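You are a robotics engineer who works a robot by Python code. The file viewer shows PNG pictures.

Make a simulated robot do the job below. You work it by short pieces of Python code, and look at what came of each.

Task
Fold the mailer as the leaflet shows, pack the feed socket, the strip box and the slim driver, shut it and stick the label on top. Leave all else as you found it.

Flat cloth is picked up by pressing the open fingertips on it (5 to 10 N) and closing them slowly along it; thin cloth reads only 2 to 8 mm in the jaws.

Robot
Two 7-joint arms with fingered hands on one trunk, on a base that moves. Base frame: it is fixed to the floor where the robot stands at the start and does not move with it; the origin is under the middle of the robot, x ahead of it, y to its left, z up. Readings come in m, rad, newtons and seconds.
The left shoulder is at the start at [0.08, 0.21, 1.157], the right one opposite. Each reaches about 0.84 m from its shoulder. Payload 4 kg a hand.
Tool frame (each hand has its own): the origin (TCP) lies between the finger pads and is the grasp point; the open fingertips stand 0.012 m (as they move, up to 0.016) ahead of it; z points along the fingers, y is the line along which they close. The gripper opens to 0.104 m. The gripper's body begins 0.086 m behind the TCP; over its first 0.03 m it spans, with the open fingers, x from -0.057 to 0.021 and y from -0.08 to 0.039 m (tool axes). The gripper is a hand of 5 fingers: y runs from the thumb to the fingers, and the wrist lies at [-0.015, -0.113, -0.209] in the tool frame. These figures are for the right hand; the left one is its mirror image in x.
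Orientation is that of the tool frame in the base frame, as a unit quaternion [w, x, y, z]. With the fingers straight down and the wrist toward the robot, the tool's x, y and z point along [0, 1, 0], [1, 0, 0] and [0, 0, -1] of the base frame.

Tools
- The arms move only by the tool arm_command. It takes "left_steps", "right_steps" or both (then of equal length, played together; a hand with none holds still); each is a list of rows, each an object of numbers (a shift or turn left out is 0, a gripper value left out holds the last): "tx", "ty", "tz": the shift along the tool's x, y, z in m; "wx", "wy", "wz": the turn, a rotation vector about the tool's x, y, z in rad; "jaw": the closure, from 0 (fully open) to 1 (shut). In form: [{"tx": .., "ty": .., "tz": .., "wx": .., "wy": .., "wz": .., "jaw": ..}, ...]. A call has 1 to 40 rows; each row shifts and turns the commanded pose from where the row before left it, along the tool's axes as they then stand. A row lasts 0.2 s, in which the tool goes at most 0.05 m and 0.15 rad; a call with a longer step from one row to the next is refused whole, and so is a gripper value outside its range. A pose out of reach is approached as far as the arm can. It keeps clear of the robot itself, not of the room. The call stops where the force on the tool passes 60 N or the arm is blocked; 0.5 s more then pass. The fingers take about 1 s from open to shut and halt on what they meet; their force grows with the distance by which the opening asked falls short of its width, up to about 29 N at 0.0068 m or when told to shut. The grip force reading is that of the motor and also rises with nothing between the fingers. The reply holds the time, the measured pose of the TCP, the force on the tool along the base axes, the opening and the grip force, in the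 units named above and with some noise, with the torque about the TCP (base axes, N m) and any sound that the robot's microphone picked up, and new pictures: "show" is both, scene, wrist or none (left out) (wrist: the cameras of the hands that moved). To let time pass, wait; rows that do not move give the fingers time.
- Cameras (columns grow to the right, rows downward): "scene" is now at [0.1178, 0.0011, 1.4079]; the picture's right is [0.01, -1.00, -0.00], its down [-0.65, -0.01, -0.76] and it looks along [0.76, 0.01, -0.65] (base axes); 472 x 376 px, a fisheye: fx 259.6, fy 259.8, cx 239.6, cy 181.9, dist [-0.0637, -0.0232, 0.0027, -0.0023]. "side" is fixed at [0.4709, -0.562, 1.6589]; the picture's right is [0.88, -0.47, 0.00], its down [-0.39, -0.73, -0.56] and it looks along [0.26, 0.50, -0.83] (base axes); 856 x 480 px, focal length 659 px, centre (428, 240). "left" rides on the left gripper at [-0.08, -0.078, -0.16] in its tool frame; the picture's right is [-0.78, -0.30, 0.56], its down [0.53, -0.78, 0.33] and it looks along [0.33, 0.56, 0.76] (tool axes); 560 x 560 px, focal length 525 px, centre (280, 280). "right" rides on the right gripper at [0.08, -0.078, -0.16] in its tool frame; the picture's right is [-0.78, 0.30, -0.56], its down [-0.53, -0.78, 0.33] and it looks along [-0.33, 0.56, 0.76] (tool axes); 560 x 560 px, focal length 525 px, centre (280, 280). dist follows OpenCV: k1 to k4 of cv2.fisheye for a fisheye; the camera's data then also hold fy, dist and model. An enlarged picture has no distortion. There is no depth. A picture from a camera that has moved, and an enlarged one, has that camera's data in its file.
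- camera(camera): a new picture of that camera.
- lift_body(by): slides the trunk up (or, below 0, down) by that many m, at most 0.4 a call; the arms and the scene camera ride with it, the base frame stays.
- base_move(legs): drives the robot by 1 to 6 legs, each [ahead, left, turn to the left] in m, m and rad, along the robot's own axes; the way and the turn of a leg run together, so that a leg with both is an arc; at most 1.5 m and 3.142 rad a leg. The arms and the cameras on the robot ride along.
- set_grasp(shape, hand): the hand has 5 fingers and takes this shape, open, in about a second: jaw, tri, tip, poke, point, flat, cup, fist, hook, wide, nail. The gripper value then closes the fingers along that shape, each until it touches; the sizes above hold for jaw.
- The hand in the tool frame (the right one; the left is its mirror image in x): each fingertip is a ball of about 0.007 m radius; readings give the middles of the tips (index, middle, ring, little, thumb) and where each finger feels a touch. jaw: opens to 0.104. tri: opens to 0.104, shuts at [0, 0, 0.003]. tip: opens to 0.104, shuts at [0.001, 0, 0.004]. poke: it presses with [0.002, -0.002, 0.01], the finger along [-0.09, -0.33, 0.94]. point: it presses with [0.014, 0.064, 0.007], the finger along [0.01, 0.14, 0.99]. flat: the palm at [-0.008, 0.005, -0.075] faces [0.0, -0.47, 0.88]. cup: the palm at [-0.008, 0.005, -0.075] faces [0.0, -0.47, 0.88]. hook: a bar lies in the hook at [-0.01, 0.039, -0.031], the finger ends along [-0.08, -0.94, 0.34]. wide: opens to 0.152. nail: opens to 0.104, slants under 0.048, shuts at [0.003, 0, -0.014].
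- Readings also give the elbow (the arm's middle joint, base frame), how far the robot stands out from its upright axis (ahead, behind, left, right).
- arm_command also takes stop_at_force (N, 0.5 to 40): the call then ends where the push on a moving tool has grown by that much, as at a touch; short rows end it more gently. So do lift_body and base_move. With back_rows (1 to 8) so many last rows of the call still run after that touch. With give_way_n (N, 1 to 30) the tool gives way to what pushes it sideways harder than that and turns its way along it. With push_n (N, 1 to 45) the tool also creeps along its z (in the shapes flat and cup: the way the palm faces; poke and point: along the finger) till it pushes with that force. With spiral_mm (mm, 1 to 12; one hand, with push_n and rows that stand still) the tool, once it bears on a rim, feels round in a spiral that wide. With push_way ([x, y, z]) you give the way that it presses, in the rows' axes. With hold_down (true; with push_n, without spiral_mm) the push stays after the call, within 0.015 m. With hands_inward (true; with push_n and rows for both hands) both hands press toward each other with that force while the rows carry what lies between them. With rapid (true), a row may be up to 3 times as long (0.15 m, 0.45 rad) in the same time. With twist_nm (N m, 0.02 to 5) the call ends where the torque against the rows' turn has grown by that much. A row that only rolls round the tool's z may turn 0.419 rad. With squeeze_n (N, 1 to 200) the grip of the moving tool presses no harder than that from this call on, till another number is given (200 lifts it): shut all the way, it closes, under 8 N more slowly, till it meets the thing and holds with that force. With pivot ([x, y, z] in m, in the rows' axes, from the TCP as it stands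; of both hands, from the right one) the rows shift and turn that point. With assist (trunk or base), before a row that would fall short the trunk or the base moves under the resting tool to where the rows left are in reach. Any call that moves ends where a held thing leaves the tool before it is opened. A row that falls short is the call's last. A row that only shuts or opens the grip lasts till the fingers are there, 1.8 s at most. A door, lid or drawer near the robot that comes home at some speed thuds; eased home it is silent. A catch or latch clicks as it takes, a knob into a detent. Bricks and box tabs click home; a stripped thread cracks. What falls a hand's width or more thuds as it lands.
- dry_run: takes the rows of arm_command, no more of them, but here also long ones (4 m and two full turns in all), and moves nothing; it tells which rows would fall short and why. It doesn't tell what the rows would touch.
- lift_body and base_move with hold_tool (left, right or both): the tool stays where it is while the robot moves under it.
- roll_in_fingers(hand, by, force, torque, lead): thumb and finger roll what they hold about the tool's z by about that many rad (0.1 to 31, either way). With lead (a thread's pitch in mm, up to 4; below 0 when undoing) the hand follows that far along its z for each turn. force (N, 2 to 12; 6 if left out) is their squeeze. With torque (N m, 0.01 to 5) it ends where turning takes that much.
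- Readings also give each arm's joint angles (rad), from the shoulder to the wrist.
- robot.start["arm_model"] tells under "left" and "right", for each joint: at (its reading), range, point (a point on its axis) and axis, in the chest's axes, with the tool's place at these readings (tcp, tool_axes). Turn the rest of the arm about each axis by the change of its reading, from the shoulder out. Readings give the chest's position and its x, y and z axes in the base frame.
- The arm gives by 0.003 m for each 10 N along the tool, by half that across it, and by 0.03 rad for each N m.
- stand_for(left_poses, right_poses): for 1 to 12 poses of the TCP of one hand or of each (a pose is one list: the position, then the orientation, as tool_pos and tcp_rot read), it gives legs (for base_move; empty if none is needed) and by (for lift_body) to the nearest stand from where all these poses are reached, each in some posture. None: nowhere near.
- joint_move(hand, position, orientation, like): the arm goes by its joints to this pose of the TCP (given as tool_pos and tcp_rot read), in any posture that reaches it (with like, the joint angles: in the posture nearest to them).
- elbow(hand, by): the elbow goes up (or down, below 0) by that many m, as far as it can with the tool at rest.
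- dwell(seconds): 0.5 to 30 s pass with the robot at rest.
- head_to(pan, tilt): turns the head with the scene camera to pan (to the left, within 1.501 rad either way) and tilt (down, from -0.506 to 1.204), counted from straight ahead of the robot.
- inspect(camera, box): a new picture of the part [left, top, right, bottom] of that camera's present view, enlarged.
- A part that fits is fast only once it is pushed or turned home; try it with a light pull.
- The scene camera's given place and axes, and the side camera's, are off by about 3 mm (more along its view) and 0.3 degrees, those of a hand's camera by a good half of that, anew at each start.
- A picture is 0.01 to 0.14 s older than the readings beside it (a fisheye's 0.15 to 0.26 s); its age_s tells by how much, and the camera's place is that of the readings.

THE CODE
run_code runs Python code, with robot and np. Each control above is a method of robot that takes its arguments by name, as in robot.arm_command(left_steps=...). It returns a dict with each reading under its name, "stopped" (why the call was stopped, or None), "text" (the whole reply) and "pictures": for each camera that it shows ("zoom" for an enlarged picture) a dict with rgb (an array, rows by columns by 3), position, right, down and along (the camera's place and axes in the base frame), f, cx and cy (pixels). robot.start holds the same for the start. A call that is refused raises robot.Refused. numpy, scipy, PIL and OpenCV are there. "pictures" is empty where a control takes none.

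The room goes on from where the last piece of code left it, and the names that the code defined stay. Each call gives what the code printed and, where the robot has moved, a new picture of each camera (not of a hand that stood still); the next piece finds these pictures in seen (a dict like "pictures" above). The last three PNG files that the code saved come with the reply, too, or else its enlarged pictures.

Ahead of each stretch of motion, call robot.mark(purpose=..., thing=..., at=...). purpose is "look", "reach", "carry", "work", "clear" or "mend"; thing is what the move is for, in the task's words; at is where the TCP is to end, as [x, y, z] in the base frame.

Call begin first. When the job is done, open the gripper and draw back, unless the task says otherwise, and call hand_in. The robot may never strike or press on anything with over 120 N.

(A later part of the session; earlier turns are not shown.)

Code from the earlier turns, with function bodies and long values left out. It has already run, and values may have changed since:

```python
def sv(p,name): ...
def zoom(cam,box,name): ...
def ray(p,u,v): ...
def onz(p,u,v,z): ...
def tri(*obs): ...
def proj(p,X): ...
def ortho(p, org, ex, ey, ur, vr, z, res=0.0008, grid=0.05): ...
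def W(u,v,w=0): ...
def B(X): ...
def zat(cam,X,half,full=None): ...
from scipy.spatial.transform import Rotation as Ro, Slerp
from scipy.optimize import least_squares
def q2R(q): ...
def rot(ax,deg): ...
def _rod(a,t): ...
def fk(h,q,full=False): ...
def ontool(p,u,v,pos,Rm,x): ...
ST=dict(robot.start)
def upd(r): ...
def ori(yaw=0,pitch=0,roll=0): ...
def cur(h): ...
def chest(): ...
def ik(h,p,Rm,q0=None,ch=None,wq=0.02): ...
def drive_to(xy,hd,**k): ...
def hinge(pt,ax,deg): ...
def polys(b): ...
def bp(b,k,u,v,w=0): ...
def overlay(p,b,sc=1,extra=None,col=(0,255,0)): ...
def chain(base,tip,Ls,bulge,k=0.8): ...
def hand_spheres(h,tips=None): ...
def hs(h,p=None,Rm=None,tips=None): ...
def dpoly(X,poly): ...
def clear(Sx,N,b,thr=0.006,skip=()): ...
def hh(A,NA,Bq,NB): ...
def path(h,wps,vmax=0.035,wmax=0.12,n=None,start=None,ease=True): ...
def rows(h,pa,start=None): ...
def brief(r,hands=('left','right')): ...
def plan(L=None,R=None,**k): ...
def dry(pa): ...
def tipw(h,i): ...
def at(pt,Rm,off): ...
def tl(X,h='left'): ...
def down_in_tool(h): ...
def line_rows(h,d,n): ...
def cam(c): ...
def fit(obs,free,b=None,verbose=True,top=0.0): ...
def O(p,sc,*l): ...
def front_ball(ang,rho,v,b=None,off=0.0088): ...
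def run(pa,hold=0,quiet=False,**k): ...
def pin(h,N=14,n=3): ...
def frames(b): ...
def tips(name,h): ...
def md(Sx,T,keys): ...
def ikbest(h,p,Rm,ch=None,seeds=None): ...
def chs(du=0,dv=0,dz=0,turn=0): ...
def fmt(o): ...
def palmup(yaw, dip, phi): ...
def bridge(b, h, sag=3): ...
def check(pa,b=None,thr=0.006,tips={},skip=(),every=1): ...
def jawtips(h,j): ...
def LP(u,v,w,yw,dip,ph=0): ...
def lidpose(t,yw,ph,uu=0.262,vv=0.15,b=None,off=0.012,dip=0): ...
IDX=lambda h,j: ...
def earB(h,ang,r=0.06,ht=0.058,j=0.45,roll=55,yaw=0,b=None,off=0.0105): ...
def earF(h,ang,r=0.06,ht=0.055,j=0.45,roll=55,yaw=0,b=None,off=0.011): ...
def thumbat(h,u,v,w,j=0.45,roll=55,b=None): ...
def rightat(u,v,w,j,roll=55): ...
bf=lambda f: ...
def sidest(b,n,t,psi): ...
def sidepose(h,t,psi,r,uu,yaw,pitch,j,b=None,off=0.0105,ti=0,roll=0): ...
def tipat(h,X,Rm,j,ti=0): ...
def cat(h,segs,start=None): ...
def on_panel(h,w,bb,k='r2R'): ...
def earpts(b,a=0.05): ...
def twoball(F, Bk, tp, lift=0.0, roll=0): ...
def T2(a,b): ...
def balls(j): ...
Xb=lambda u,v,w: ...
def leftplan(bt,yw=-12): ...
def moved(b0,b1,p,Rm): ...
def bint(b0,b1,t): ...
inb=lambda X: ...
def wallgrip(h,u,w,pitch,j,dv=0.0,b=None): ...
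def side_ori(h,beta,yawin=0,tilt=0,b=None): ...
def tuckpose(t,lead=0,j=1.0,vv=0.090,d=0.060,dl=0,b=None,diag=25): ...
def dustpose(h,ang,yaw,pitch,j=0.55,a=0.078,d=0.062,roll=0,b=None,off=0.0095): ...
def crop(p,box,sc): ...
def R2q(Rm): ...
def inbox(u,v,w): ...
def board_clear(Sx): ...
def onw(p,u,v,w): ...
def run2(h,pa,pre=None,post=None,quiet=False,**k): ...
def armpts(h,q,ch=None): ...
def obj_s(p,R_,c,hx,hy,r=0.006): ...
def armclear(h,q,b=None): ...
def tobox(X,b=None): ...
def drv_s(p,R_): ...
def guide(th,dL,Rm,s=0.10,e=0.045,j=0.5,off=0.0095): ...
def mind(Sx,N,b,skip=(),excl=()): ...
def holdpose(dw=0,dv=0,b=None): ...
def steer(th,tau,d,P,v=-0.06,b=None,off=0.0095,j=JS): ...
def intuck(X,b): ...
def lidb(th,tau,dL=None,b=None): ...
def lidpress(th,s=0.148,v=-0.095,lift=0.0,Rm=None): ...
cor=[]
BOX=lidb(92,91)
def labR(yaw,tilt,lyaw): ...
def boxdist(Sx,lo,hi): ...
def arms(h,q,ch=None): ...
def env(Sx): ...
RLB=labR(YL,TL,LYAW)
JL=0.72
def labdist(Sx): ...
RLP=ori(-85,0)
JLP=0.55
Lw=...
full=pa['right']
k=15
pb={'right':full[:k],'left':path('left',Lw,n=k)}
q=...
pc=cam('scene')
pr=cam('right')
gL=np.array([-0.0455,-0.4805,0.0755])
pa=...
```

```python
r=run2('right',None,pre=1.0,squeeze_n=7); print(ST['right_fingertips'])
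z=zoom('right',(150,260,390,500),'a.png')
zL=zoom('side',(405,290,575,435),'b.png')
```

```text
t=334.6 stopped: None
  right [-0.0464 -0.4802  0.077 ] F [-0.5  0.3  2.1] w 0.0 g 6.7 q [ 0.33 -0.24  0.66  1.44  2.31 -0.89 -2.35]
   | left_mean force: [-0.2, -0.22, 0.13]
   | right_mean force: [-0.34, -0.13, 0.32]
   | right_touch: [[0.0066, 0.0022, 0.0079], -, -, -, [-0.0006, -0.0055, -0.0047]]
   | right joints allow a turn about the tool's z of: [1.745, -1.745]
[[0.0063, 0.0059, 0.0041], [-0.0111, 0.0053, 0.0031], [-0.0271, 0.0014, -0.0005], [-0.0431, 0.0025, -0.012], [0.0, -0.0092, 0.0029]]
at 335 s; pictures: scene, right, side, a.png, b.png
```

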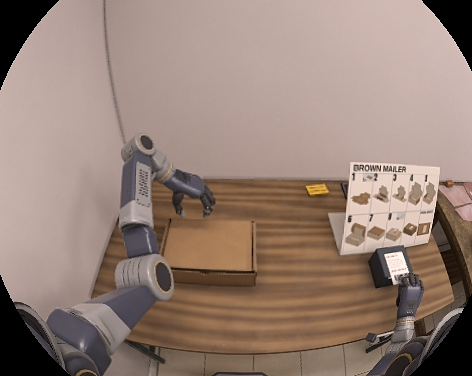

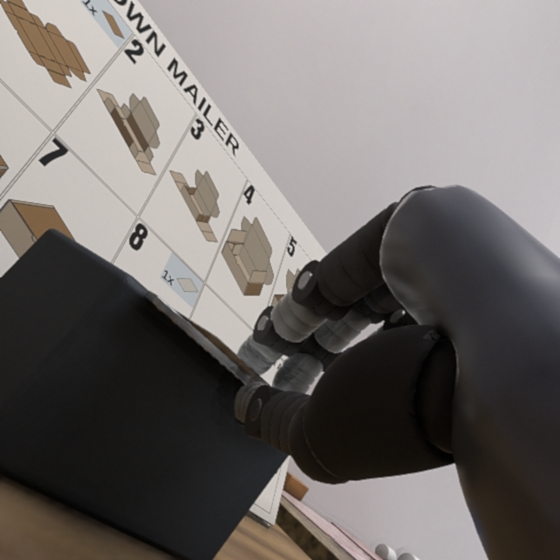

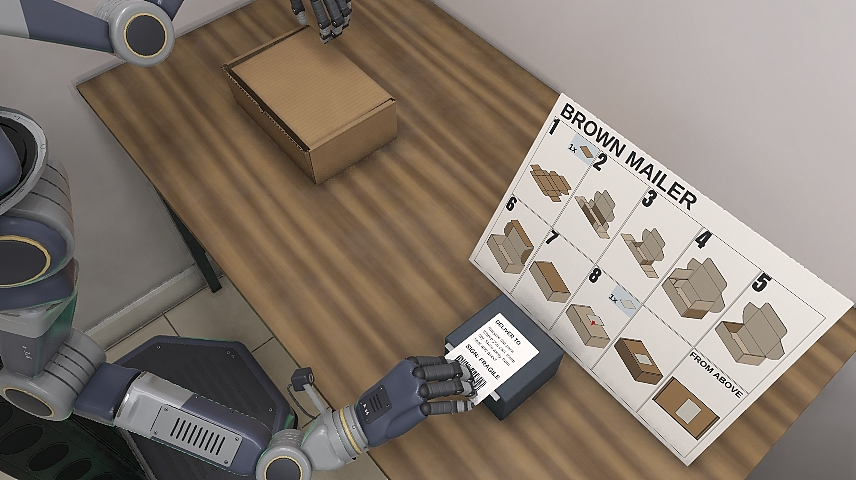

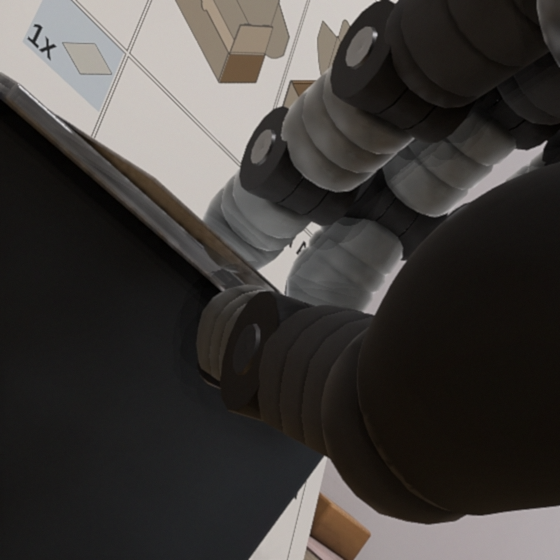

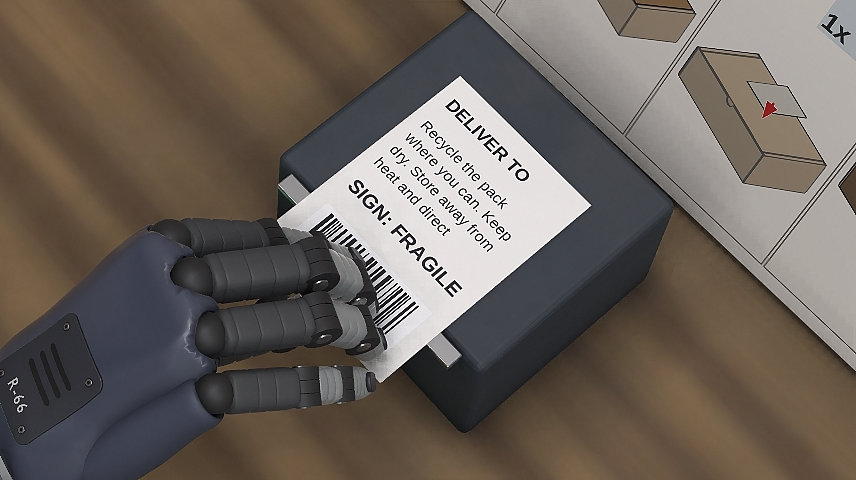

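```python
p0,Rg=cur('right')
pa={'right':cat('right',[([(p0+[0.0003,0,0.008],RLB,1.0),(p0+[0.002,0,0.022],RLB,1.0)],0.005)])}
robot.mark(purpose='work',thing='label',at=W(*(p0+[0.008,0,0.07])).tolist())
r=run(pa,stop_at_force=8); print(ST['right_fingertips'])
z=zoom('right',(100,200,400,500),'a.png')
zL=zoom('side',(405,280,575,435),'b.png')
```

```text
t=336.1 stopped: None
  right [-0.0419 -0.479   0.0985] F [ 0.  -0.3  0.5] w 0.0 g 7.6 q [ 0.32 -0.25  0.65  1.52  2.28 -0.85 -2.29]
   | right_touch: [[0.0068, -0.0001, 0.0059], -, [-0.0268, -0.0048, 0.0012], -, [-0.0012, -0.0018, 0.0004]]
   | right joints allow a turn about the tool's z of: [2.618, -1.745]
[[0.0062, 0.0057, 0.0052], [-0.0111, 0.0037, 0.0025], [-0.0271, -0.0001, 0.0001], [-0.0431, 0.0025, -0.012], [-0.0002, -0.0085, 0.0015]]
at 336 s; pictures: scene, right, side, a.png, b.png
```

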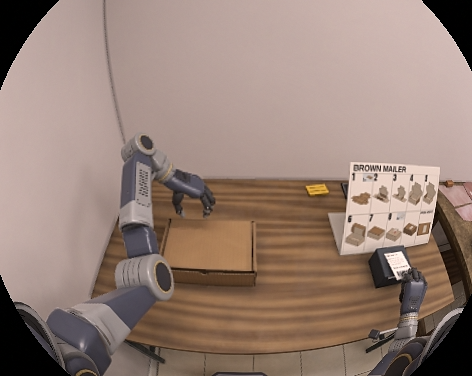

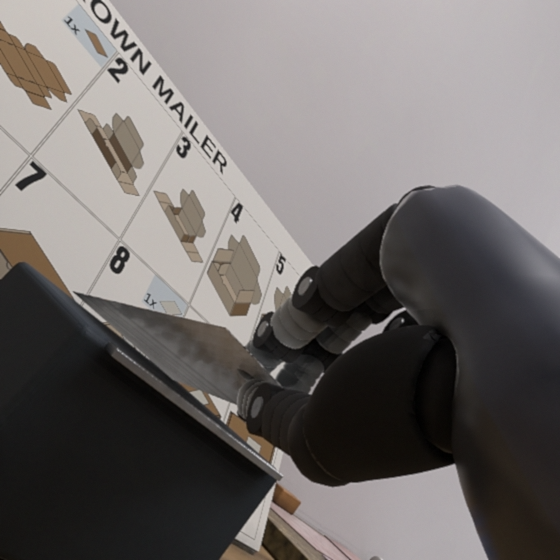

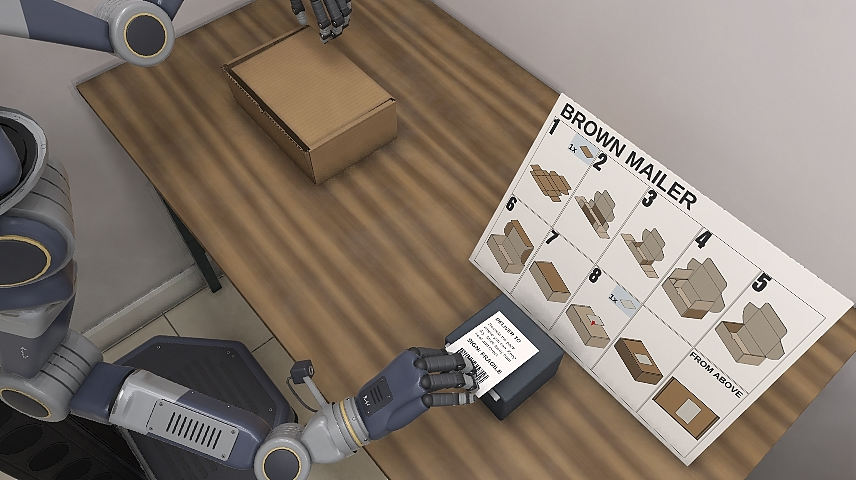

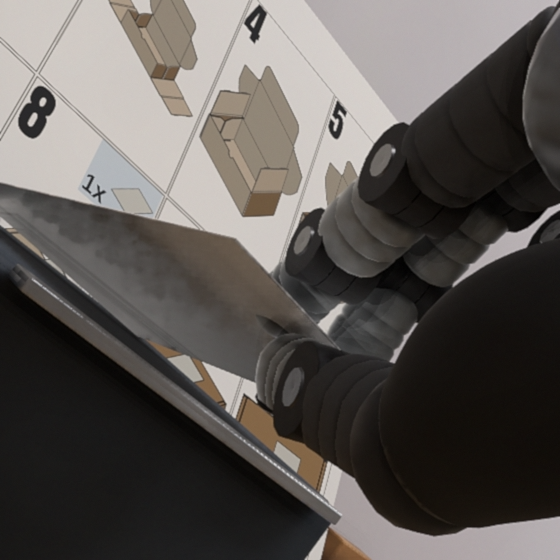

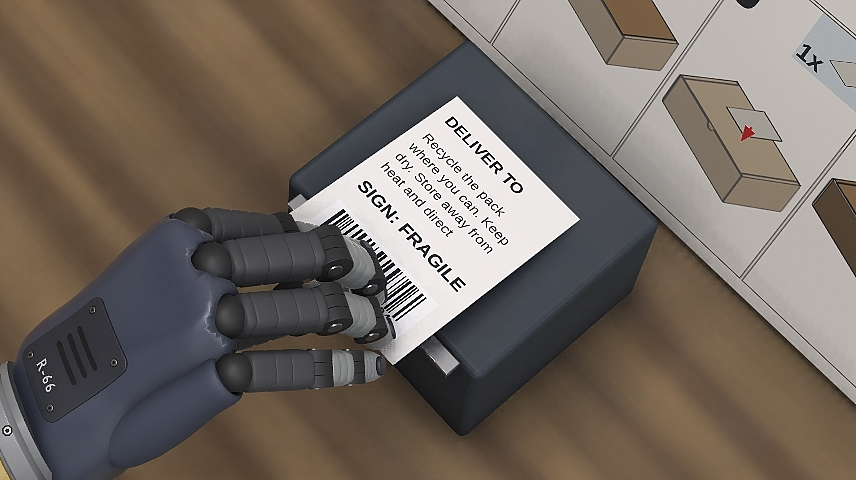

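```python
p0,Rg=cur('right')
pa={'right':cat('right',[([(p0+[0.004,0,0.022],RLB,1.0),(p0+[0.008,0.004,0.045],RLB,1.0),(p0+[0.008,0.02,0.075],RLB,1.0)],0.012)])}
robot.mark(purpose='carry',thing='label',at=W(*bp(BOX,'base',-0.035,-0.018,0.125)).tolist())
r=run(pa); print(ST['right_fingertips'])
pr=cam('right'); sv(overlay(pr,None,2),'a.png')
zL=zoom('side',(385,230,575,400),'b.png')
zL2=zoom('scene',(365,215,445,295),'c.png')
```

```text
t=338.5 stopped: None
  right [-0.0364 -0.4606  0.174 ] F [ 0.3 -0.2 -0.4] w 0.0 g 6.9 q [ 0.26 -0.34  0.64  1.82  2.19 -0.63 -2.08]
   | right_touch: [[0.0069, 0.0005, 0.0042], -, [-0.0262, -0.0063, 0.0009], -, [-0.001, -0.0013, 0.0027]]
   | right joints allow a turn about the tool's z of: [1.571, -2.269]
[[0.0058, 0.005, 0.0045], [-0.0111, 0.0037, 0.0025], [-0.0271, -0.0006, -0.0003], [-0.0431, 0.0025, -0.012], [-0.0002, -0.0085, 0.0015]]
at 339 s; pictures: scene, right, side, a.png, b.png, c.png
```

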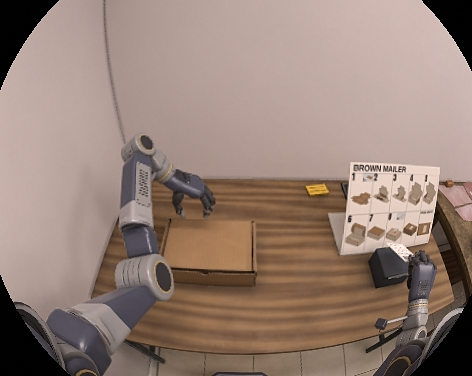

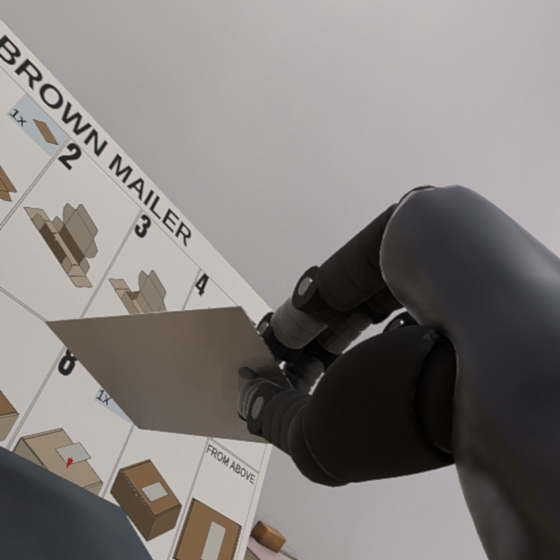

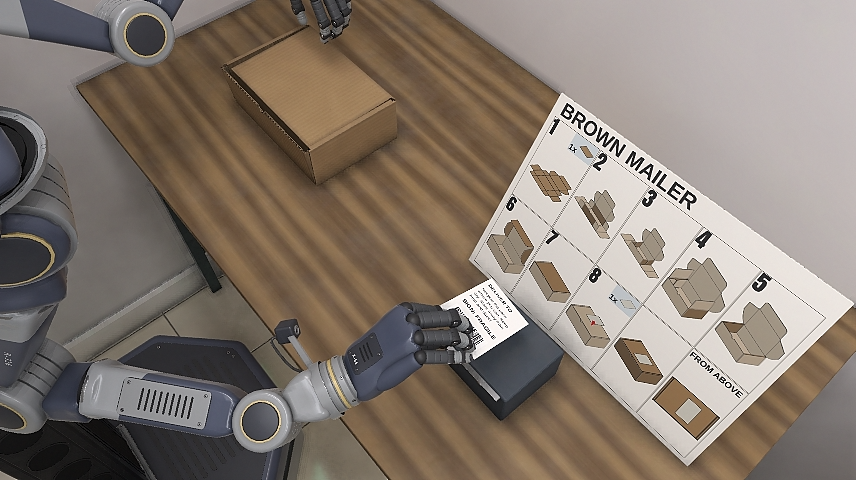

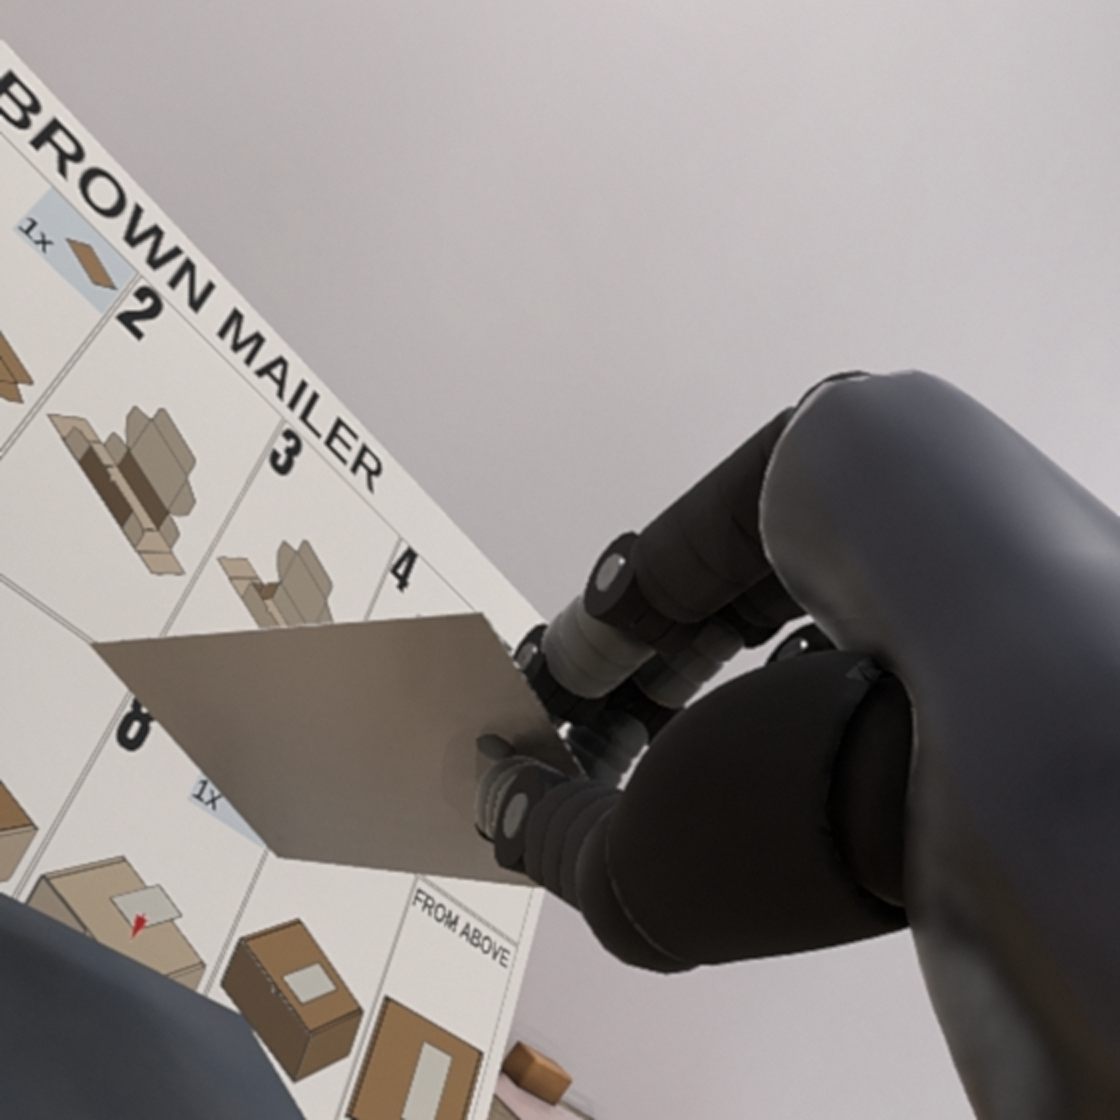

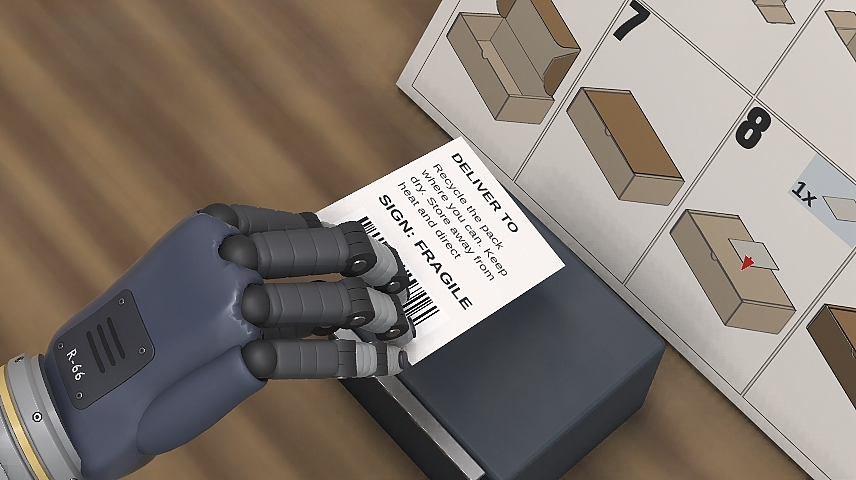

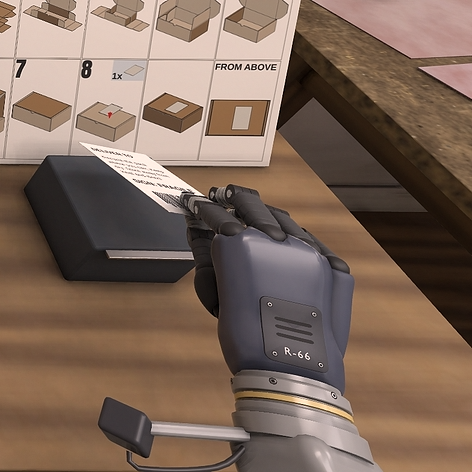

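```python
LC={'FL':(0.0573,0.038),'FR':(0.0573,-0.038),'NR':(-0.0573,-0.038),'NL':(-0.0573,0.038)}
def fitlab(obs,c0,R0_):
    def f(x):
        Rm=Ro.from_rotvec(x[3:]).as_matrix()@R0_; e=[]
        for p,u,v,k in obs:
            X=W(*(c0+x[:3]+Rm@np.array([*LC[k],0]))); e+=list((proj(p,X)[0]-[u,v])*np.linalg.norm(X-p['position'])/p['f']*1000)
        return np.array(e)
    s=least_squares(f,np.zeros(6)); print('res',s.fun.round(1)); return c0+s.x[:3],Ro.from_rotvec(s.x[3:]).as_matrix()@R0_
p0,Rg=cur('right')
cL,RLab=fitlab([(pr,46,322,'FL'),(pr,138.5,428.5,'FR'),(pr,241.5,306,'NL'),(zL,461,137,'FL'),(zL,566,265,'FR'),(zL2,78,141,'FL'),(zL2,142,152,'FR')],p0+[0.04,0,-0.02],rot([0,1,0],28))
print(cL,Ro.from_matrix(RLab).as_euler('ZYX',degrees=True))
cT=Rg.T@(cL-p0); RT_=Rg.T@RLab
print('in tool',cT.round(4)); print('TCP in label',(RLab.T@(p0-cL)).round(4),'thumb',(RLab.T@(tipw('right',4)-cL)).round(4))
def placepose(tilt,roll=0,lift=0.0,tgt=(0.003,-0.018)):
    Rl=rot([0,0,1],BOX['yaw'])@rot([0,1,0],tilt)@rot([1,0,0],roll); far=bp(BOX,'base',tgt[0]+0.0573,tgt[1],0); far[2]=0.0865+lift
    c=far-Rl@np.array([0.0573,0,0]); Rm=Rl@RT_.T; return c-Rm@cT,Rm
tt=np.array(ST['right_fingertips'])
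for tilt in (16,20,24,28,32):
  for roll in (0,):
    p,Rm=placepose(tilt,roll); H_=hs('right',p,Rm,tt); o=ikbest('right',p,Rm)
    print(tilt,roll,p.round(3),Ro.from_matrix(Rm@ori(0,90).T).as_euler('ZYX',degrees=True).round(0),mind(*H_,BOX),fmt(o),env(np.vstack([H_[0],arms('right',o[0])]))['tab'],armpts('right',o[0])[5].round(3))
```

```text
res [-2.  -0.9 -1.3 -0.5  0.8  0.5  0.3 -0.4  0.6 -0.1  0.  -0.4  1.8  0.9]
[ 0.005  -0.4605  0.1519] [ 3.6102 25.315  13.5829]
in tool [ 0.0166 -0.0017  0.0439]
TCP in label [-0.0468  0.003   0.0016] thumb [-0.0456  0.0005 -0.0066]
16 0 [0.073 0.078 0.117] [-24.  11. -17.] ['front/th1:-4', 'table/wrist:-1'] [-0.8   0.46 -0.48  0.75  1.32  1.57 -1.45] e=0.000/0.00 el=[-0.26 -0.13  0.15] -0.002 [-0.152  0.127  0.053]
20 0 [0.075 0.078 0.124] [-25.  14. -19.] ['front/th1:6', 'lid/th1:11'] [-0.77  0.43 -0.49  0.87  1.37  1.51 -1.55] e=0.000/0.00 el=[-0.27 -0.14  0.15] 0.021 [-0.154  0.127  0.076]
24 0 [0.078 0.078 0.13 ] [-25.  18. -21.] ['front/th1:17', 'lid/th1:20'] [-0.75  0.42 -0.49  0.97  1.43  1.45 -1.65] e=0.000/0.00 el=[-0.27 -0.15  0.15] 0.043 [-0.154  0.127  0.098]
28 0 [0.081 0.078 0.137] [-26.  21. -22.] ['front/th1:27', 'lid/th1:30'] [ 1.43 -0.68 -1.75  1.05  0.34  0.96 -1.39] e=0.000/0.00 el=[-0.4  -0.03  0.19] 0.066 [-0.152  0.127  0.121]
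32 0 [0.085 0.078 0.143] [-26.  25. -24.] ['front/th1:37', 'lid/th2:39'] [ 1.41 -0.71 -1.74  1.12  0.43  0.88 -1.5 ] e=0.000/0.00 el=[-0.4  -0.02  0.2 ] 0.088 [-0.149  0.127  0.144]
at 339 s; pictures: none, as the robot has not moved
```

```python
def lab_s(p,Rm):
    P_=[p+Rm@(cT+RT_@np.array([x,y,0])) for x in np.linspace(-0.0573,0.0573,7) for y in np.linspace(-0.038,0.038,5)]; return np.c_[P_,np.full(len(P_),0.0005)],np.array(['lab']*len(P_))
pP,RP=placepose(30,lift=0.018)
mid1=Slerp([0,1],Ro.from_matrix([Rg,RP]))
wps=[(np.array([0.0,-0.34,0.185]),rot([0,0,1],8)@mid1(0.3).as_matrix(),1.0),(np.array([0.035,-0.17,0.18]),rot([0,0,1],10)@mid1(0.6).as_matrix(),1.0),(np.array([0.06,-0.01,0.168]),rot([0,0,1],4)@mid1(0.9).as_matrix(),1.0),(pP,RP,1.0)]
pa=plan(R=wps,vmax=0.036,wmax=0.1)
q=np.array(ST['right_joint angles']); LA=np.vstack([hs('left')[0],arms('left',ST['left_joint angles'])]); LN=np.r_[hs('left')[1],['arm']*18]
for p,R_,j in pa['right']:
    o=ik('right',p,R_,q0=q); q=o[0]; H_=hs('right',p,R_,tt); Sx=np.vstack([H_[0],arms('right',q)]); e=env(Sx)
    print(p.round(3),fmt(o),e['cab'],e['tab'],hh(LA,LN,Sx,np.r_[H_[1],['arm']*18]),hh(LA,LN,*lab_s(p,R_)),clear(*lab_s(p,R_),BOX,0.02))
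dry(pa)
```

```text
[-0.031 -0.444  0.176] [ 0.26 -0.36  0.59  1.84  2.2  -0.61 -2.11] e=0.000/0.00 el=[-0.47 -0.17  0.15] 0.076 0.125 arm-arm:297 idx1-lab:486 []
[-0.02  -0.411  0.18 ] [ 0.27 -0.4   0.49  1.89  2.22 -0.57 -2.17] e=0.000/0.00 el=[-0.48 -0.17  0.16] 0.098 0.125 arm-arm:297 idx1-lab:449 []
[-0.01  -0.378  0.184] [ 0.28 -0.43  0.39  1.93  2.24 -0.53 -2.24] e=0.000/0.00 el=[-0.49 -0.16  0.16] 0.12 0.126 arm-arm:296 idx1-lab:412 []
[-0.001 -0.345  0.185] [ 0.29 -0.46  0.28  1.96  2.25 -0.49 -2.31] e=0.000/0.00 el=[-0.49 -0.16  0.17] 0.142 0.126 arm-arm:296 idx1-lab:375 []
[ 0.007 -0.311  0.185] [ 0.35 -0.48  0.12  1.99  2.29 -0.44 -2.44] e=0.000/0.00 el=[-0.5  -0.15  0.17] 0.17 0.124 arm-arm:294 idx1-lab:341 []
[ 0.014 -0.278  0.184] [ 0.44 -0.51 -0.05  2.    2.34 -0.4  -2.59] e=0.000/0.00 el=[-0.5  -0.14  0.18] 0.199 0.122 arm-cam:285 idx1-lab:307 []
[ 0.021 -0.244  0.183] [ 0.54 -0.53 -0.24  2.    2.37 -0.38 -2.73] e=0.000/0.00 el=[-0.5  -0.13  0.18] 0.229 0.12 arm-cam:254 idx1-lab:273 []
[ 0.028 -0.21   0.182] [ 0.65 -0.57 -0.42  1.98  2.39 -0.37 -2.87] e=0.000/0.00 el=[-0.5  -0.11  0.19] 0.258 0.118 arm-cam:224 idx1-lab:240 []
[ 0.034 -0.176  0.18 ] [ 0.78 -0.62 -0.59  1.96  2.36 -0.38 -2.97] e=0.000/0.00 el=[-0.49 -0.09  0.19] 0.289 0.116 arm-cam:195 idx1-lab:207 []
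[ 0.04  -0.141  0.179] [ 1.04 -0.78 -0.76  1.91  2.14 -0.5  -2.97] e=0.000/0.00 el=[-0.48 -0.03  0.23] 0.321 0.114 arm-cam:162 idx2-lab:175 []
[ 0.045 -0.107  0.176] [ 1.37 -1.1  -0.76  1.84  1.8  -0.82 -2.97] e=0.000/0.00 el=[-0.42  0.05  0.3 ] 0.322 0.112 arm-arm:93 idx2-lab:145 []
[ 0.049 -0.073  0.174] [ 1.37 -1.12 -0.8   1.82  1.75 -0.8  -2.97] e=0.007/0.08 el=[-0.42  0.06  0.31] 0.322 0.11 arm-arm:88 idx2-lab:115 []
[ 0.055 -0.039  0.171] [ 1.35 -1.12 -0.85  1.79  1.72 -0.74 -2.97] e=0.013/0.15 el=[-0.43  0.06  0.31] 0.322 0.107 arm-cam:78 idx2-lab:87 []
[ 0.061 -0.005  0.168] [ 1.34 -1.12 -0.92  1.76  1.68 -0.66 -2.97] e=0.018/0.23 el=[-0.43  0.05  0.31] 0.322 0.104 arm-cam:60 idx2-lab:63 []
[0.069 0.028 0.164] [ 1.34 -1.12 -1.    1.72  1.65 -0.57 -2.97] e=0.023/0.30 el=[-0.43  0.05  0.31] 0.322 0.101 arm-wrist:48 idx3-lab:40 []
[0.078 0.062 0.16 ] [ 1.36 -1.12 -1.08  1.66  1.61 -0.48 -2.97] e=0.028/0.37 el=[-0.43  0.05  0.31] 0.322 0.097 arm-wrist:25 idx3-lab:29 ['lid/lab:19']
[0.083 0.078 0.158] [ 1.37 -1.12 -1.12  1.63  1.58 -0.44 -2.97] e=0.031/0.40 el=[-0.42  0.05  0.31] 0.322 0.095 arm-cuff:16 idx3-lab:29 ['lid/lab:17']
dry: right hand would fall short: row 12, 13, 14, 15, 16, 17 (row 12: joint 2, 7 at its end (1 is at the shoulder); short by 0.024 m and 0.017 rad; another posture of the arm reaches the last pose; with assist the robot looks for a place from which the rows are in reach)
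right fingertips at the last pose, as now bent (base frame): [[0.673, 0.289, 0.939], [0.67, 0.274, 0.945], [0.665, 0.258, 0.947], [0.654, 0.246, 0.96], [0.665, 0.28, 0.931]]
at 339 s; pictures: scene, side
```

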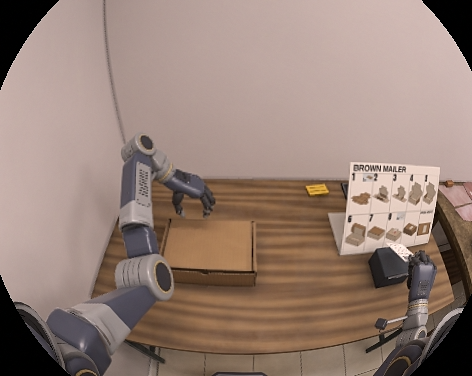

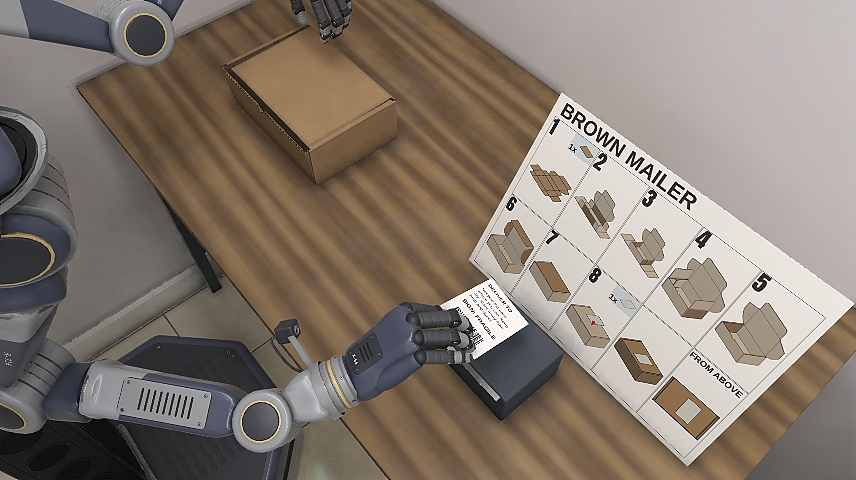

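```python
def trycarry(dip,yw,verbose=False):
    def Rr(t,d,y): return rot([0,0,1],y)@rot([0,1,0],d)@mid1(t).as_matrix()
    wps=[(np.array([0.0,-0.36,0.19]),Rr(0.15,dip*0.6,yw*0.7),1.0),(np.array([0.03,-0.23,0.195]),Rr(0.4,dip,yw),1.0),(np.array([0.055,-0.10,0.19]),Rr(0.7,dip*0.9,yw*0.7),1.0),(np.array([0.07,0.01,0.172]),Rr(0.92,dip*0.35,yw*0.25),1.0),(pP,RP,1.0)]
    pa=plan(R=wps,vmax=0.033,wmax=0.1); q=np.array(ST['right_joint angles'])
    for p,R_,j in pa['right']:
        o=ik('right',p,R_,q0=q); q=o[0]
        if verbose:
            H_=hs('right',p,R_,tt); Sx=np.vstack([H_[0],arms('right',q)]); e=env(Sx)
            print(p.round(3),fmt(o),e['cab'],e['tab'],hh(LA,LN,Sx,np.r_[H_[1],['arm']*18]),hh(LA,LN,*lab_s(p,R_)),clear(*lab_s(p,R_),BOX,0.025),env(lab_s(p,R_)[0])['prn'])
    print(dip,yw,fmt(o)); d=robot.dry_run(right_steps=rows('right',pa['right'])); print(d['text'][:160]); return pa
for dip,yw in [(12,8),(18,8),(24,8)]: pa=trycarry(dip,yw)
pa=trycarry(18,8,True)
```

```text
12 8 [-0.92  0.39 -0.18  1.15  1.42  1.3  -1.85] e=0.000/0.00 el=[-0.29 -0.14  0.14]
every row is in reach
right fingertips at the last pose, as now bent (base frame): [[0.673, 0.289, 0.938], [0.67, 0.274, 0.945], [0.665, 0.258, 0.947], [0.655, 
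18 8 [ 1.4  -0.97 -1.35  1.15 -0.21  0.86 -1.16] e=0.000/0.00 el=[-0.41  0.03  0.26]
every row is in reach
right fingertips at the last pose, as now bent (base frame): [[0.673, 0.289, 0.939], [0.67, 0.273, 0.945], [0.665, 0.258, 0.947], [0.655, 
24 8 [ 1.48 -0.56 -2.06  1.15 -2.38 -0.97  1.48] e=0.000/0.00 el=[-0.38 -0.06  0.17]
every row is in reach
right fingertips at the last pose, as now bent (base frame): [[0.673, 0.289, 0.939], [0.67, 0.273, 0.945], [0.665, 0.258, 0.947], [0.655, 
[-0.03  -0.446  0.177] [ 0.23 -0.36  0.62  1.86  2.14 -0.58 -2.05] e=0.000/0.00 el=[-0.47 -0.17  0.15] 0.078 0.131 arm-arm:298 idx1-lab:488 [] 0.048
[-0.018 -0.415  0.183] [ 0.15 -0.41  0.58  1.96  2.03 -0.45 -1.96] e=0.000/0.00 el=[-0.49 -0.18  0.16] 0.103 0.145 arm-arm:299 idx1-lab:455 [] 0.048
[-0.008 -0.385  0.188] [ 0.01 -0.46  0.58  2.04  1.85 -0.32 -1.8 ] e=0.000/0.00 el=[-0.5  -0.2   0.17] 0.129 0.16 arm-arm:302 idx1-lab:422 [] 0.049
[ 0.002 -0.354  0.19 ] [ 0.03 -0.46  0.47  2.11  1.43 -0.28 -1.45] e=0.000/0.00 el=[-0.5  -0.2   0.17] 0.152 0.172 arm-arm:302 idx1-lab:389 [] 0.062
[ 0.01  -0.322  0.192] [ 0.2  -0.44  0.24  2.16  1.08 -0.29 -1.22] e=0.000/0.00 el=[-0.49 -0.18  0.16] 0.18 0.174 arm-arm:299 idx1-lab:358 [] 0.087
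[ 0.017 -0.29   0.194] [ 0.39 -0.43 -0.03  2.19  0.77 -0.32 -1.05] e=0.000/0.00 el=[-0.49 -0.16  0.16] 0.209 0.177 arm-cam:279 idx1-lab:326 [] 0.115
[ 0.024 -0.258  0.195] [ 0.58 -0.45 -0.31  2.22  0.5  -0.35 -0.92] e=0.000/0.00 el=[-0.48 -0.13  0.17] 0.237 0.178 arm-cam:248 idx1-lab:295 [] 0.145
[ 0.031 -0.226  0.195] [ 0.77 -0.49 -0.58  2.22  0.27 -0.36 -0.85] e=0.000/0.00 el=[-0.47 -0.11  0.17] 0.267 0.179 arm-cam:217 idx1-lab:264 [] 0.176
[ 0.038 -0.194  0.195] [ 0.91 -0.58 -0.8   2.18  0.12 -0.3  -0.86] e=0.000/0.00 el=[-0.47 -0.08  0.18] 0.299 0.179 arm-cam:184 idx1-lab:234 [] 0.206
[ 0.044 -0.161  0.193] [ 1.01 -0.68 -0.96  2.13  0.02 -0.23 -0.91] e=0.000/0.00 el=[-0.47 -0.05  0.2 ] 0.314 0.178 arm-cam:152 idx2-lab:203 [] 0.236
[ 0.05  -0.129  0.192] [ 1.08 -0.78 -1.06  2.07 -0.06 -0.14 -0.96] e=0.000/0.00 el=[-0.47 -0.03  0.22] 0.32 0.176 arm-cam:120 idx2-lab:173 [] 0.267
[ 0.055 -0.097  0.19 ] [ 1.13 -0.87 -1.13  1.99 -0.12 -0.04 -1.02] e=0.000/0.00 el=[-0.47 -0.01  0.24] 0.322 0.174 arm-cam:90 idx2-lab:143 [] 0.298
[ 0.06  -0.065  0.186] [ 1.14 -0.92 -1.16  1.87 -0.15  0.13 -1.05] e=0.000/0.00 el=[-0.47  0.    0.25] 0.322 0.167 arm-cam:63 idx2-lab:114 [] 0.328
[ 0.064 -0.033  0.18 ] [ 1.17 -0.95 -1.19  1.74 -0.16  0.29 -1.08] e=0.000/0.00 el=[-0.47  0.01  0.26] 0.322 0.152 arm-cam:42 idx2-lab:86 ['sR/lab:24', 'r1R/lab:24', 'r2R/lab:24'] 0.358
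[ 0.068 -0.001  0.174] [ 1.21 -0.96 -1.23  1.6  -0.17  0.45 -1.11] e=0.000/0.00 el=[-0.46  0.02  0.26] 0.322 0.137 arm-cam:32 idx2-lab:61 ['lid/lab:23', 'eBR/lab:23', 'dustR/lab:24', 'sR/lab:20', 'r1R/lab:20', 'r2R/lab:20'] 0.389
[0.074 0.031 0.168] [ 1.27 -0.97 -1.27  1.43 -0.18  0.61 -1.13] e=0.000/0.00 el=[-0.44  0.02  0.26] 0.322 0.122 arm-wrist:29 idx3-lab:40 ['lid/lab:21'] 0.419
[0.08  0.063 0.161] [ 1.35 -0.97 -1.32  1.25 -0.2   0.77 -1.15] e=0.000/0.00 el=[-0.43  0.03  0.26] 0.322 0.104 arm-wrist:18 idx3-lab:30 ['lid/lab:18'] 0.449
[0.083 0.078 0.158] [ 1.4  -0.97 -1.35  1.15 -0.21  0.86 -1.16] e=0.000/0.00 el=[-0.41  0.03  0.26] 0.322 0.095 arm-cuff:16 idx3-lab:29 ['lid/lab:17'] 0.464
18 8 [ 1.4  -0.97 -1.35  1.15 -0.21  0.86 -1.16] e=0.000/0.00 el=[-0.41  0.03  0.26]
every row is in reach
right fingertips at the last pose, as now bent (base frame): [[0.673, 0.289, 0.939], [0.67, 0.273, 0.945], [0.665, 0.258, 0.947], [0.655,
at 339 s; pictures: scene, side
```

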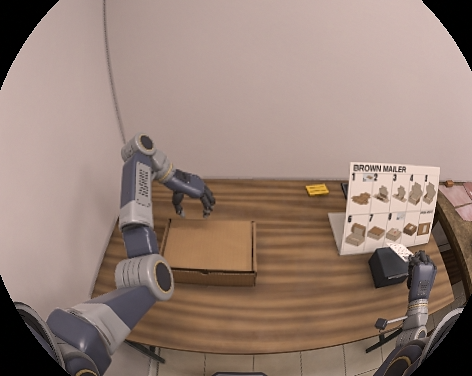

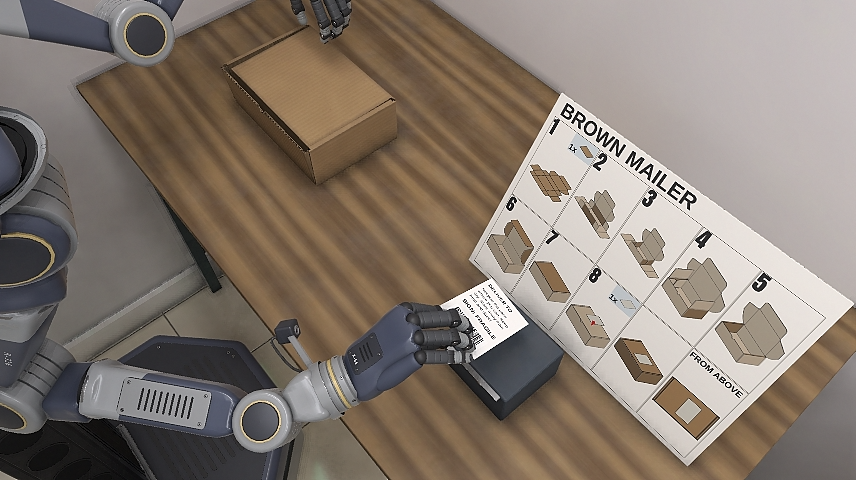

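```python
pa=trycarry(12,8); full=pa['right']; k=12
r=run({'right':full[:k]}); print(B(ST['right_elbow']),B(ST['left_elbow']))
q=np.array(ST['right_joint angles'])
for p,R_,j in full[k:]:
    o=ik('right',p,R_,q0=q); q=o[0]; H_=hs('right',p,R_,tt); Sx=np.vstack([H_[0],arms('right',q)])
    print(p.round(3),fmt(o),hh(LA,LN,Sx,np.r_[H_[1],['arm']*18]),hh(LA,LN,*lab_s(p,R_)),clear(*lab_s(p,R_),BOX,0.025))
dry({'right':full[k:]})
```

```text
12 8 [-0.92  0.39 -0.18  1.15  1.42  1.3  -1.85] e=0.000/0.00 el=[-0.29 -0.14  0.14]
every row is in reach
right fingertips at the last pose, as now bent (base frame): [[0.673, 0.289, 0.938], [0.67, 0.274, 0.945], [0.665, 0.258, 0.947], [0.655, 
t=341.5 stopped: None
  right [ 0.0554 -0.0951  0.1888] F [ 0.1 -0.2  0.4] w 0.0 g 7.3 q [-0.8  -0.13  0.09  1.95  1.77  0.87 -2.23]
   | right_touch: [[0.0081, 0.0004, 0.0039], -, [-0.0263, -0.007, 0.0009], -, [-0.001, -0.0029, 0.0034]]
   | right joints allow a turn about the tool's z of: [4.712, -0.349]
[-0.3996 -0.2524  0.1315] [-0.1047  0.1789  0.2559]
[ 0.06  -0.065  0.186] [-0.84 -0.05  0.05  1.84  1.66  0.94 -2.16] e=0.000/0.00 el=[-0.38 -0.24  0.13] arm-cam:69 idx2-lab:110 []
[ 0.064 -0.033  0.18 ] [-0.88  0.03  0.01  1.71  1.58  1.02 -2.09] e=0.000/0.00 el=[-0.36 -0.22  0.13] arm-cam:49 idx2-lab:84 []
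[ 0.068 -0.001  0.174] [-0.91  0.12 -0.02  1.57  1.51  1.1  -2.03] e=0.000/0.00 el=[-0.34 -0.2   0.13] arm-cam:38 idx2-lab:59 ['sR/lab:24', 'r1R/lab:24', 'r2R/lab:24']
[0.074 0.031 0.168] [-0.94  0.22 -0.05  1.42  1.45  1.17 -1.96] e=0.000/0.00 el=[-0.32 -0.17  0.13] arm-wrist:32 idx3-lab:38 ['lid/lab:23']
[0.08  0.063 0.161] [-0.97  0.33 -0.07  1.25  1.4   1.24 -1.89] e=0.000/0.00 el=[-0.31 -0.15  0.14] arm-wrist:20 idx3-lab:29 ['lid/lab:19']
[0.083 0.078 0.158] [-0.98  0.38 -0.08  1.15  1.38  1.27 -1.85] e=0.000/0.00 el=[-0.3  -0.13  0.14] arm-cuff:16 idx3-lab:29 ['lid/lab:17']
dry: every row is in reach
right fingertips at the last pose, as now bent (base frame): [[0.674, 0.288, 0.939], [0.67, 0.272, 0.946], [0.664, 0.255, 0.948], [0.655, 0.244, 0.961], [0.665, 0.278, 0.932]]
at 342 s; pictures: scene, right, side
```

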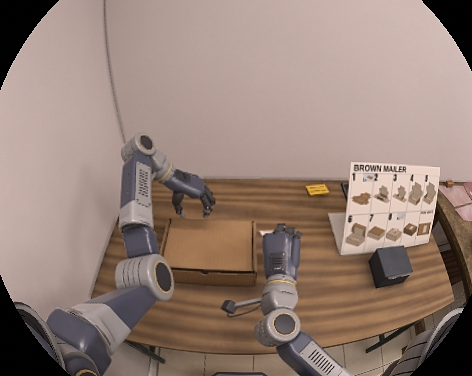

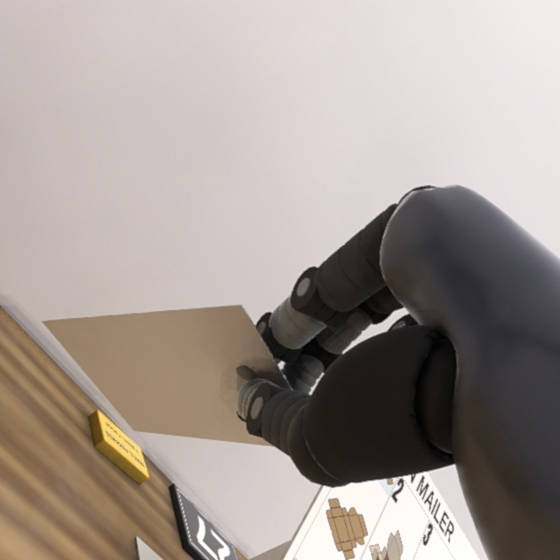

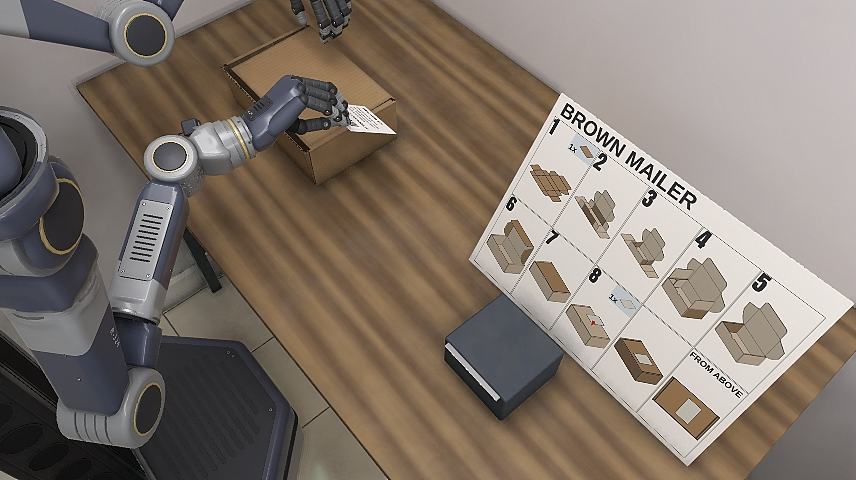

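```python
RLP=ori(-103,0); JLP=0.72
def leftpress(ub,w,vb=-0.018,Rm=None):
    Rm=RLP if Rm is None else Rm
    p=bp(BOX,'base',ub,vb,0); p[2]=w; return (p,Rm,JLP)
pF,RF=placepose(30); pLow=pF+[-0.009,0,-0.022]
ql=np.array(ST['left_joint angles']); qr=np.array([-0.98,0.38,-0.08,1.15,1.38,1.27,-1.85])
for Lp,Rp_ in [(leftpress(0.05,0.15,0.0),(pP,RP)),(leftpress(0.04,0.125),(pF,RF)),(leftpress(0.04,0.105),(pLow,RF))]:
    ol=ik('left',Lp[0],Lp[1],q0=ql); ql=ol[0]; orr=ik('right',*Rp_,q0=qr); qr=orr[0]
    HL=hs('left',Lp[0],Lp[1],jawtips('left',JLP)); HR=hs('right',*Rp_,tt)
    print(fmt(ol),'|',fmt(orr)); print('   ',hh(np.vstack([HL[0],arms('left',ql)]),np.r_[HL[1],['arm']*18],np.vstack([HR[0],arms('right',qr)]),np.r_[HR[1],['arm']*18]),hh(*HL,*HR),mind(*HR,BOX),env(np.vstack([HR[0],arms('right',qr)]))['tab'])
pl=cam('left'); sv(overlay(pl,BOX,2),'a.png')
```

```text
[-0.11  1.14  0.3   0.63  0.37 -1.89 -1.7 ] e=0.000/0.00 el=[-0.09  0.17  0.29] | [-0.98  0.38 -0.08  1.15  1.39  1.27 -1.85] e=0.000/0.00 el=[-0.3  -0.13  0.14]
    arm-cuff:39 idx2-idx3:45 ['front/th1:49', 'lid/th1:53'] 0.095
[-0.15  1.07  0.31  0.68  0.38 -1.86 -1.69] e=0.000/0.00 el=[-0.1   0.16  0.27] | [-0.98  0.38 -0.08  1.09  1.37  1.29 -1.79] e=0.000/0.00 el=[-0.3  -0.13  0.14]
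    arm-cuff:34 idx2-mid3:43 ['front/th1:32', 'lid/th1:35'] 0.077
[-0.14  1.05  0.31  0.65  0.38 -1.81 -1.72] e=0.000/0.00 el=[-0.1   0.17  0.26] | [-1.    0.37 -0.09  1.03  1.36  1.33 -1.72] e=0.000/0.00 el=[-0.3  -0.14  0.14]
    arm-cuff:50 idx2-mid3:51 ['front/th1:8', 'lid/th1:13'] 0.055
at 342 s; pictures: a.png
```

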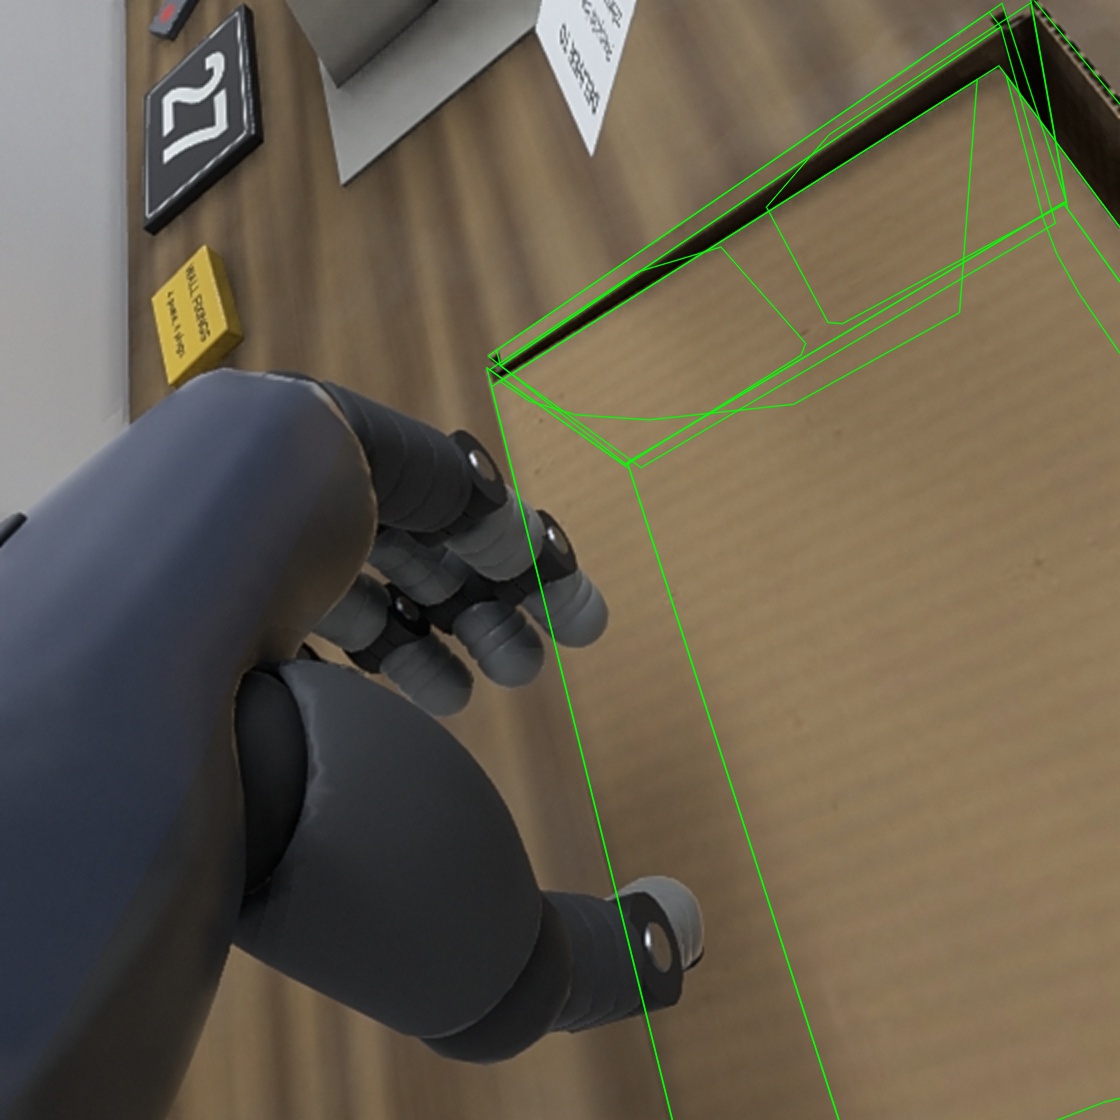

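```python
rest=full[k:]
pb={'right':rest+[(pP+[0,0,-0.004],RP,1.0)],'left':path('left',[leftpress(0.05,0.15,0.0)],n=len(rest)+1)}
r=run(pb)
pl=cam('left'); pr=cam('right')
p0,Rg=cur('right')
ex_=[(*(p0+Rg@(cT+RT_@np.array([*LC[k_],0]))),0.001) for k_ in LC]+[(*bp(BOX,'base',0.003+LC[k_][0],-0.018+LC[k_][1],0.085),0.002) for k_ in LC]
sv(overlay(pl,None,2,extra=ex_),'a.png'); sv(overlay(pr,None,2,extra=ex_),'b.png')
zs_=zoom('side',(215,0,415,170),'c.png')
```

```text
t=344.0 stopped: None
  right [0.0828 0.0766 0.1543] F [ 0.4  0.  -0.9] w 0.0 g 7.0 q [-0.97  0.37 -0.1   1.16  1.39  1.27 -1.85]
  left [0.1605 0.0951 0.1501] F [ 0.1 -0.7  0. ] w 0.0304 g 0.0 q [-0.1   1.14  0.29  0.64  0.39 -1.91 -1.7 ]
   | right_touch: [[0.0056, -0.0014, 0.0038], [-0.0104, -0.0014, 0.0032], [-0.0257, -0.0032, 0.0069], -, [0.0002, -0.003, 0.0035]]
   | left joints allow a turn about the tool's z of: [0.349, -0.524]
   | right joints allow a turn about the tool's z of: [1.222, -0.698]
at 344 s; pictures: scene, right, left, side, a.png, b.png, c.png
```

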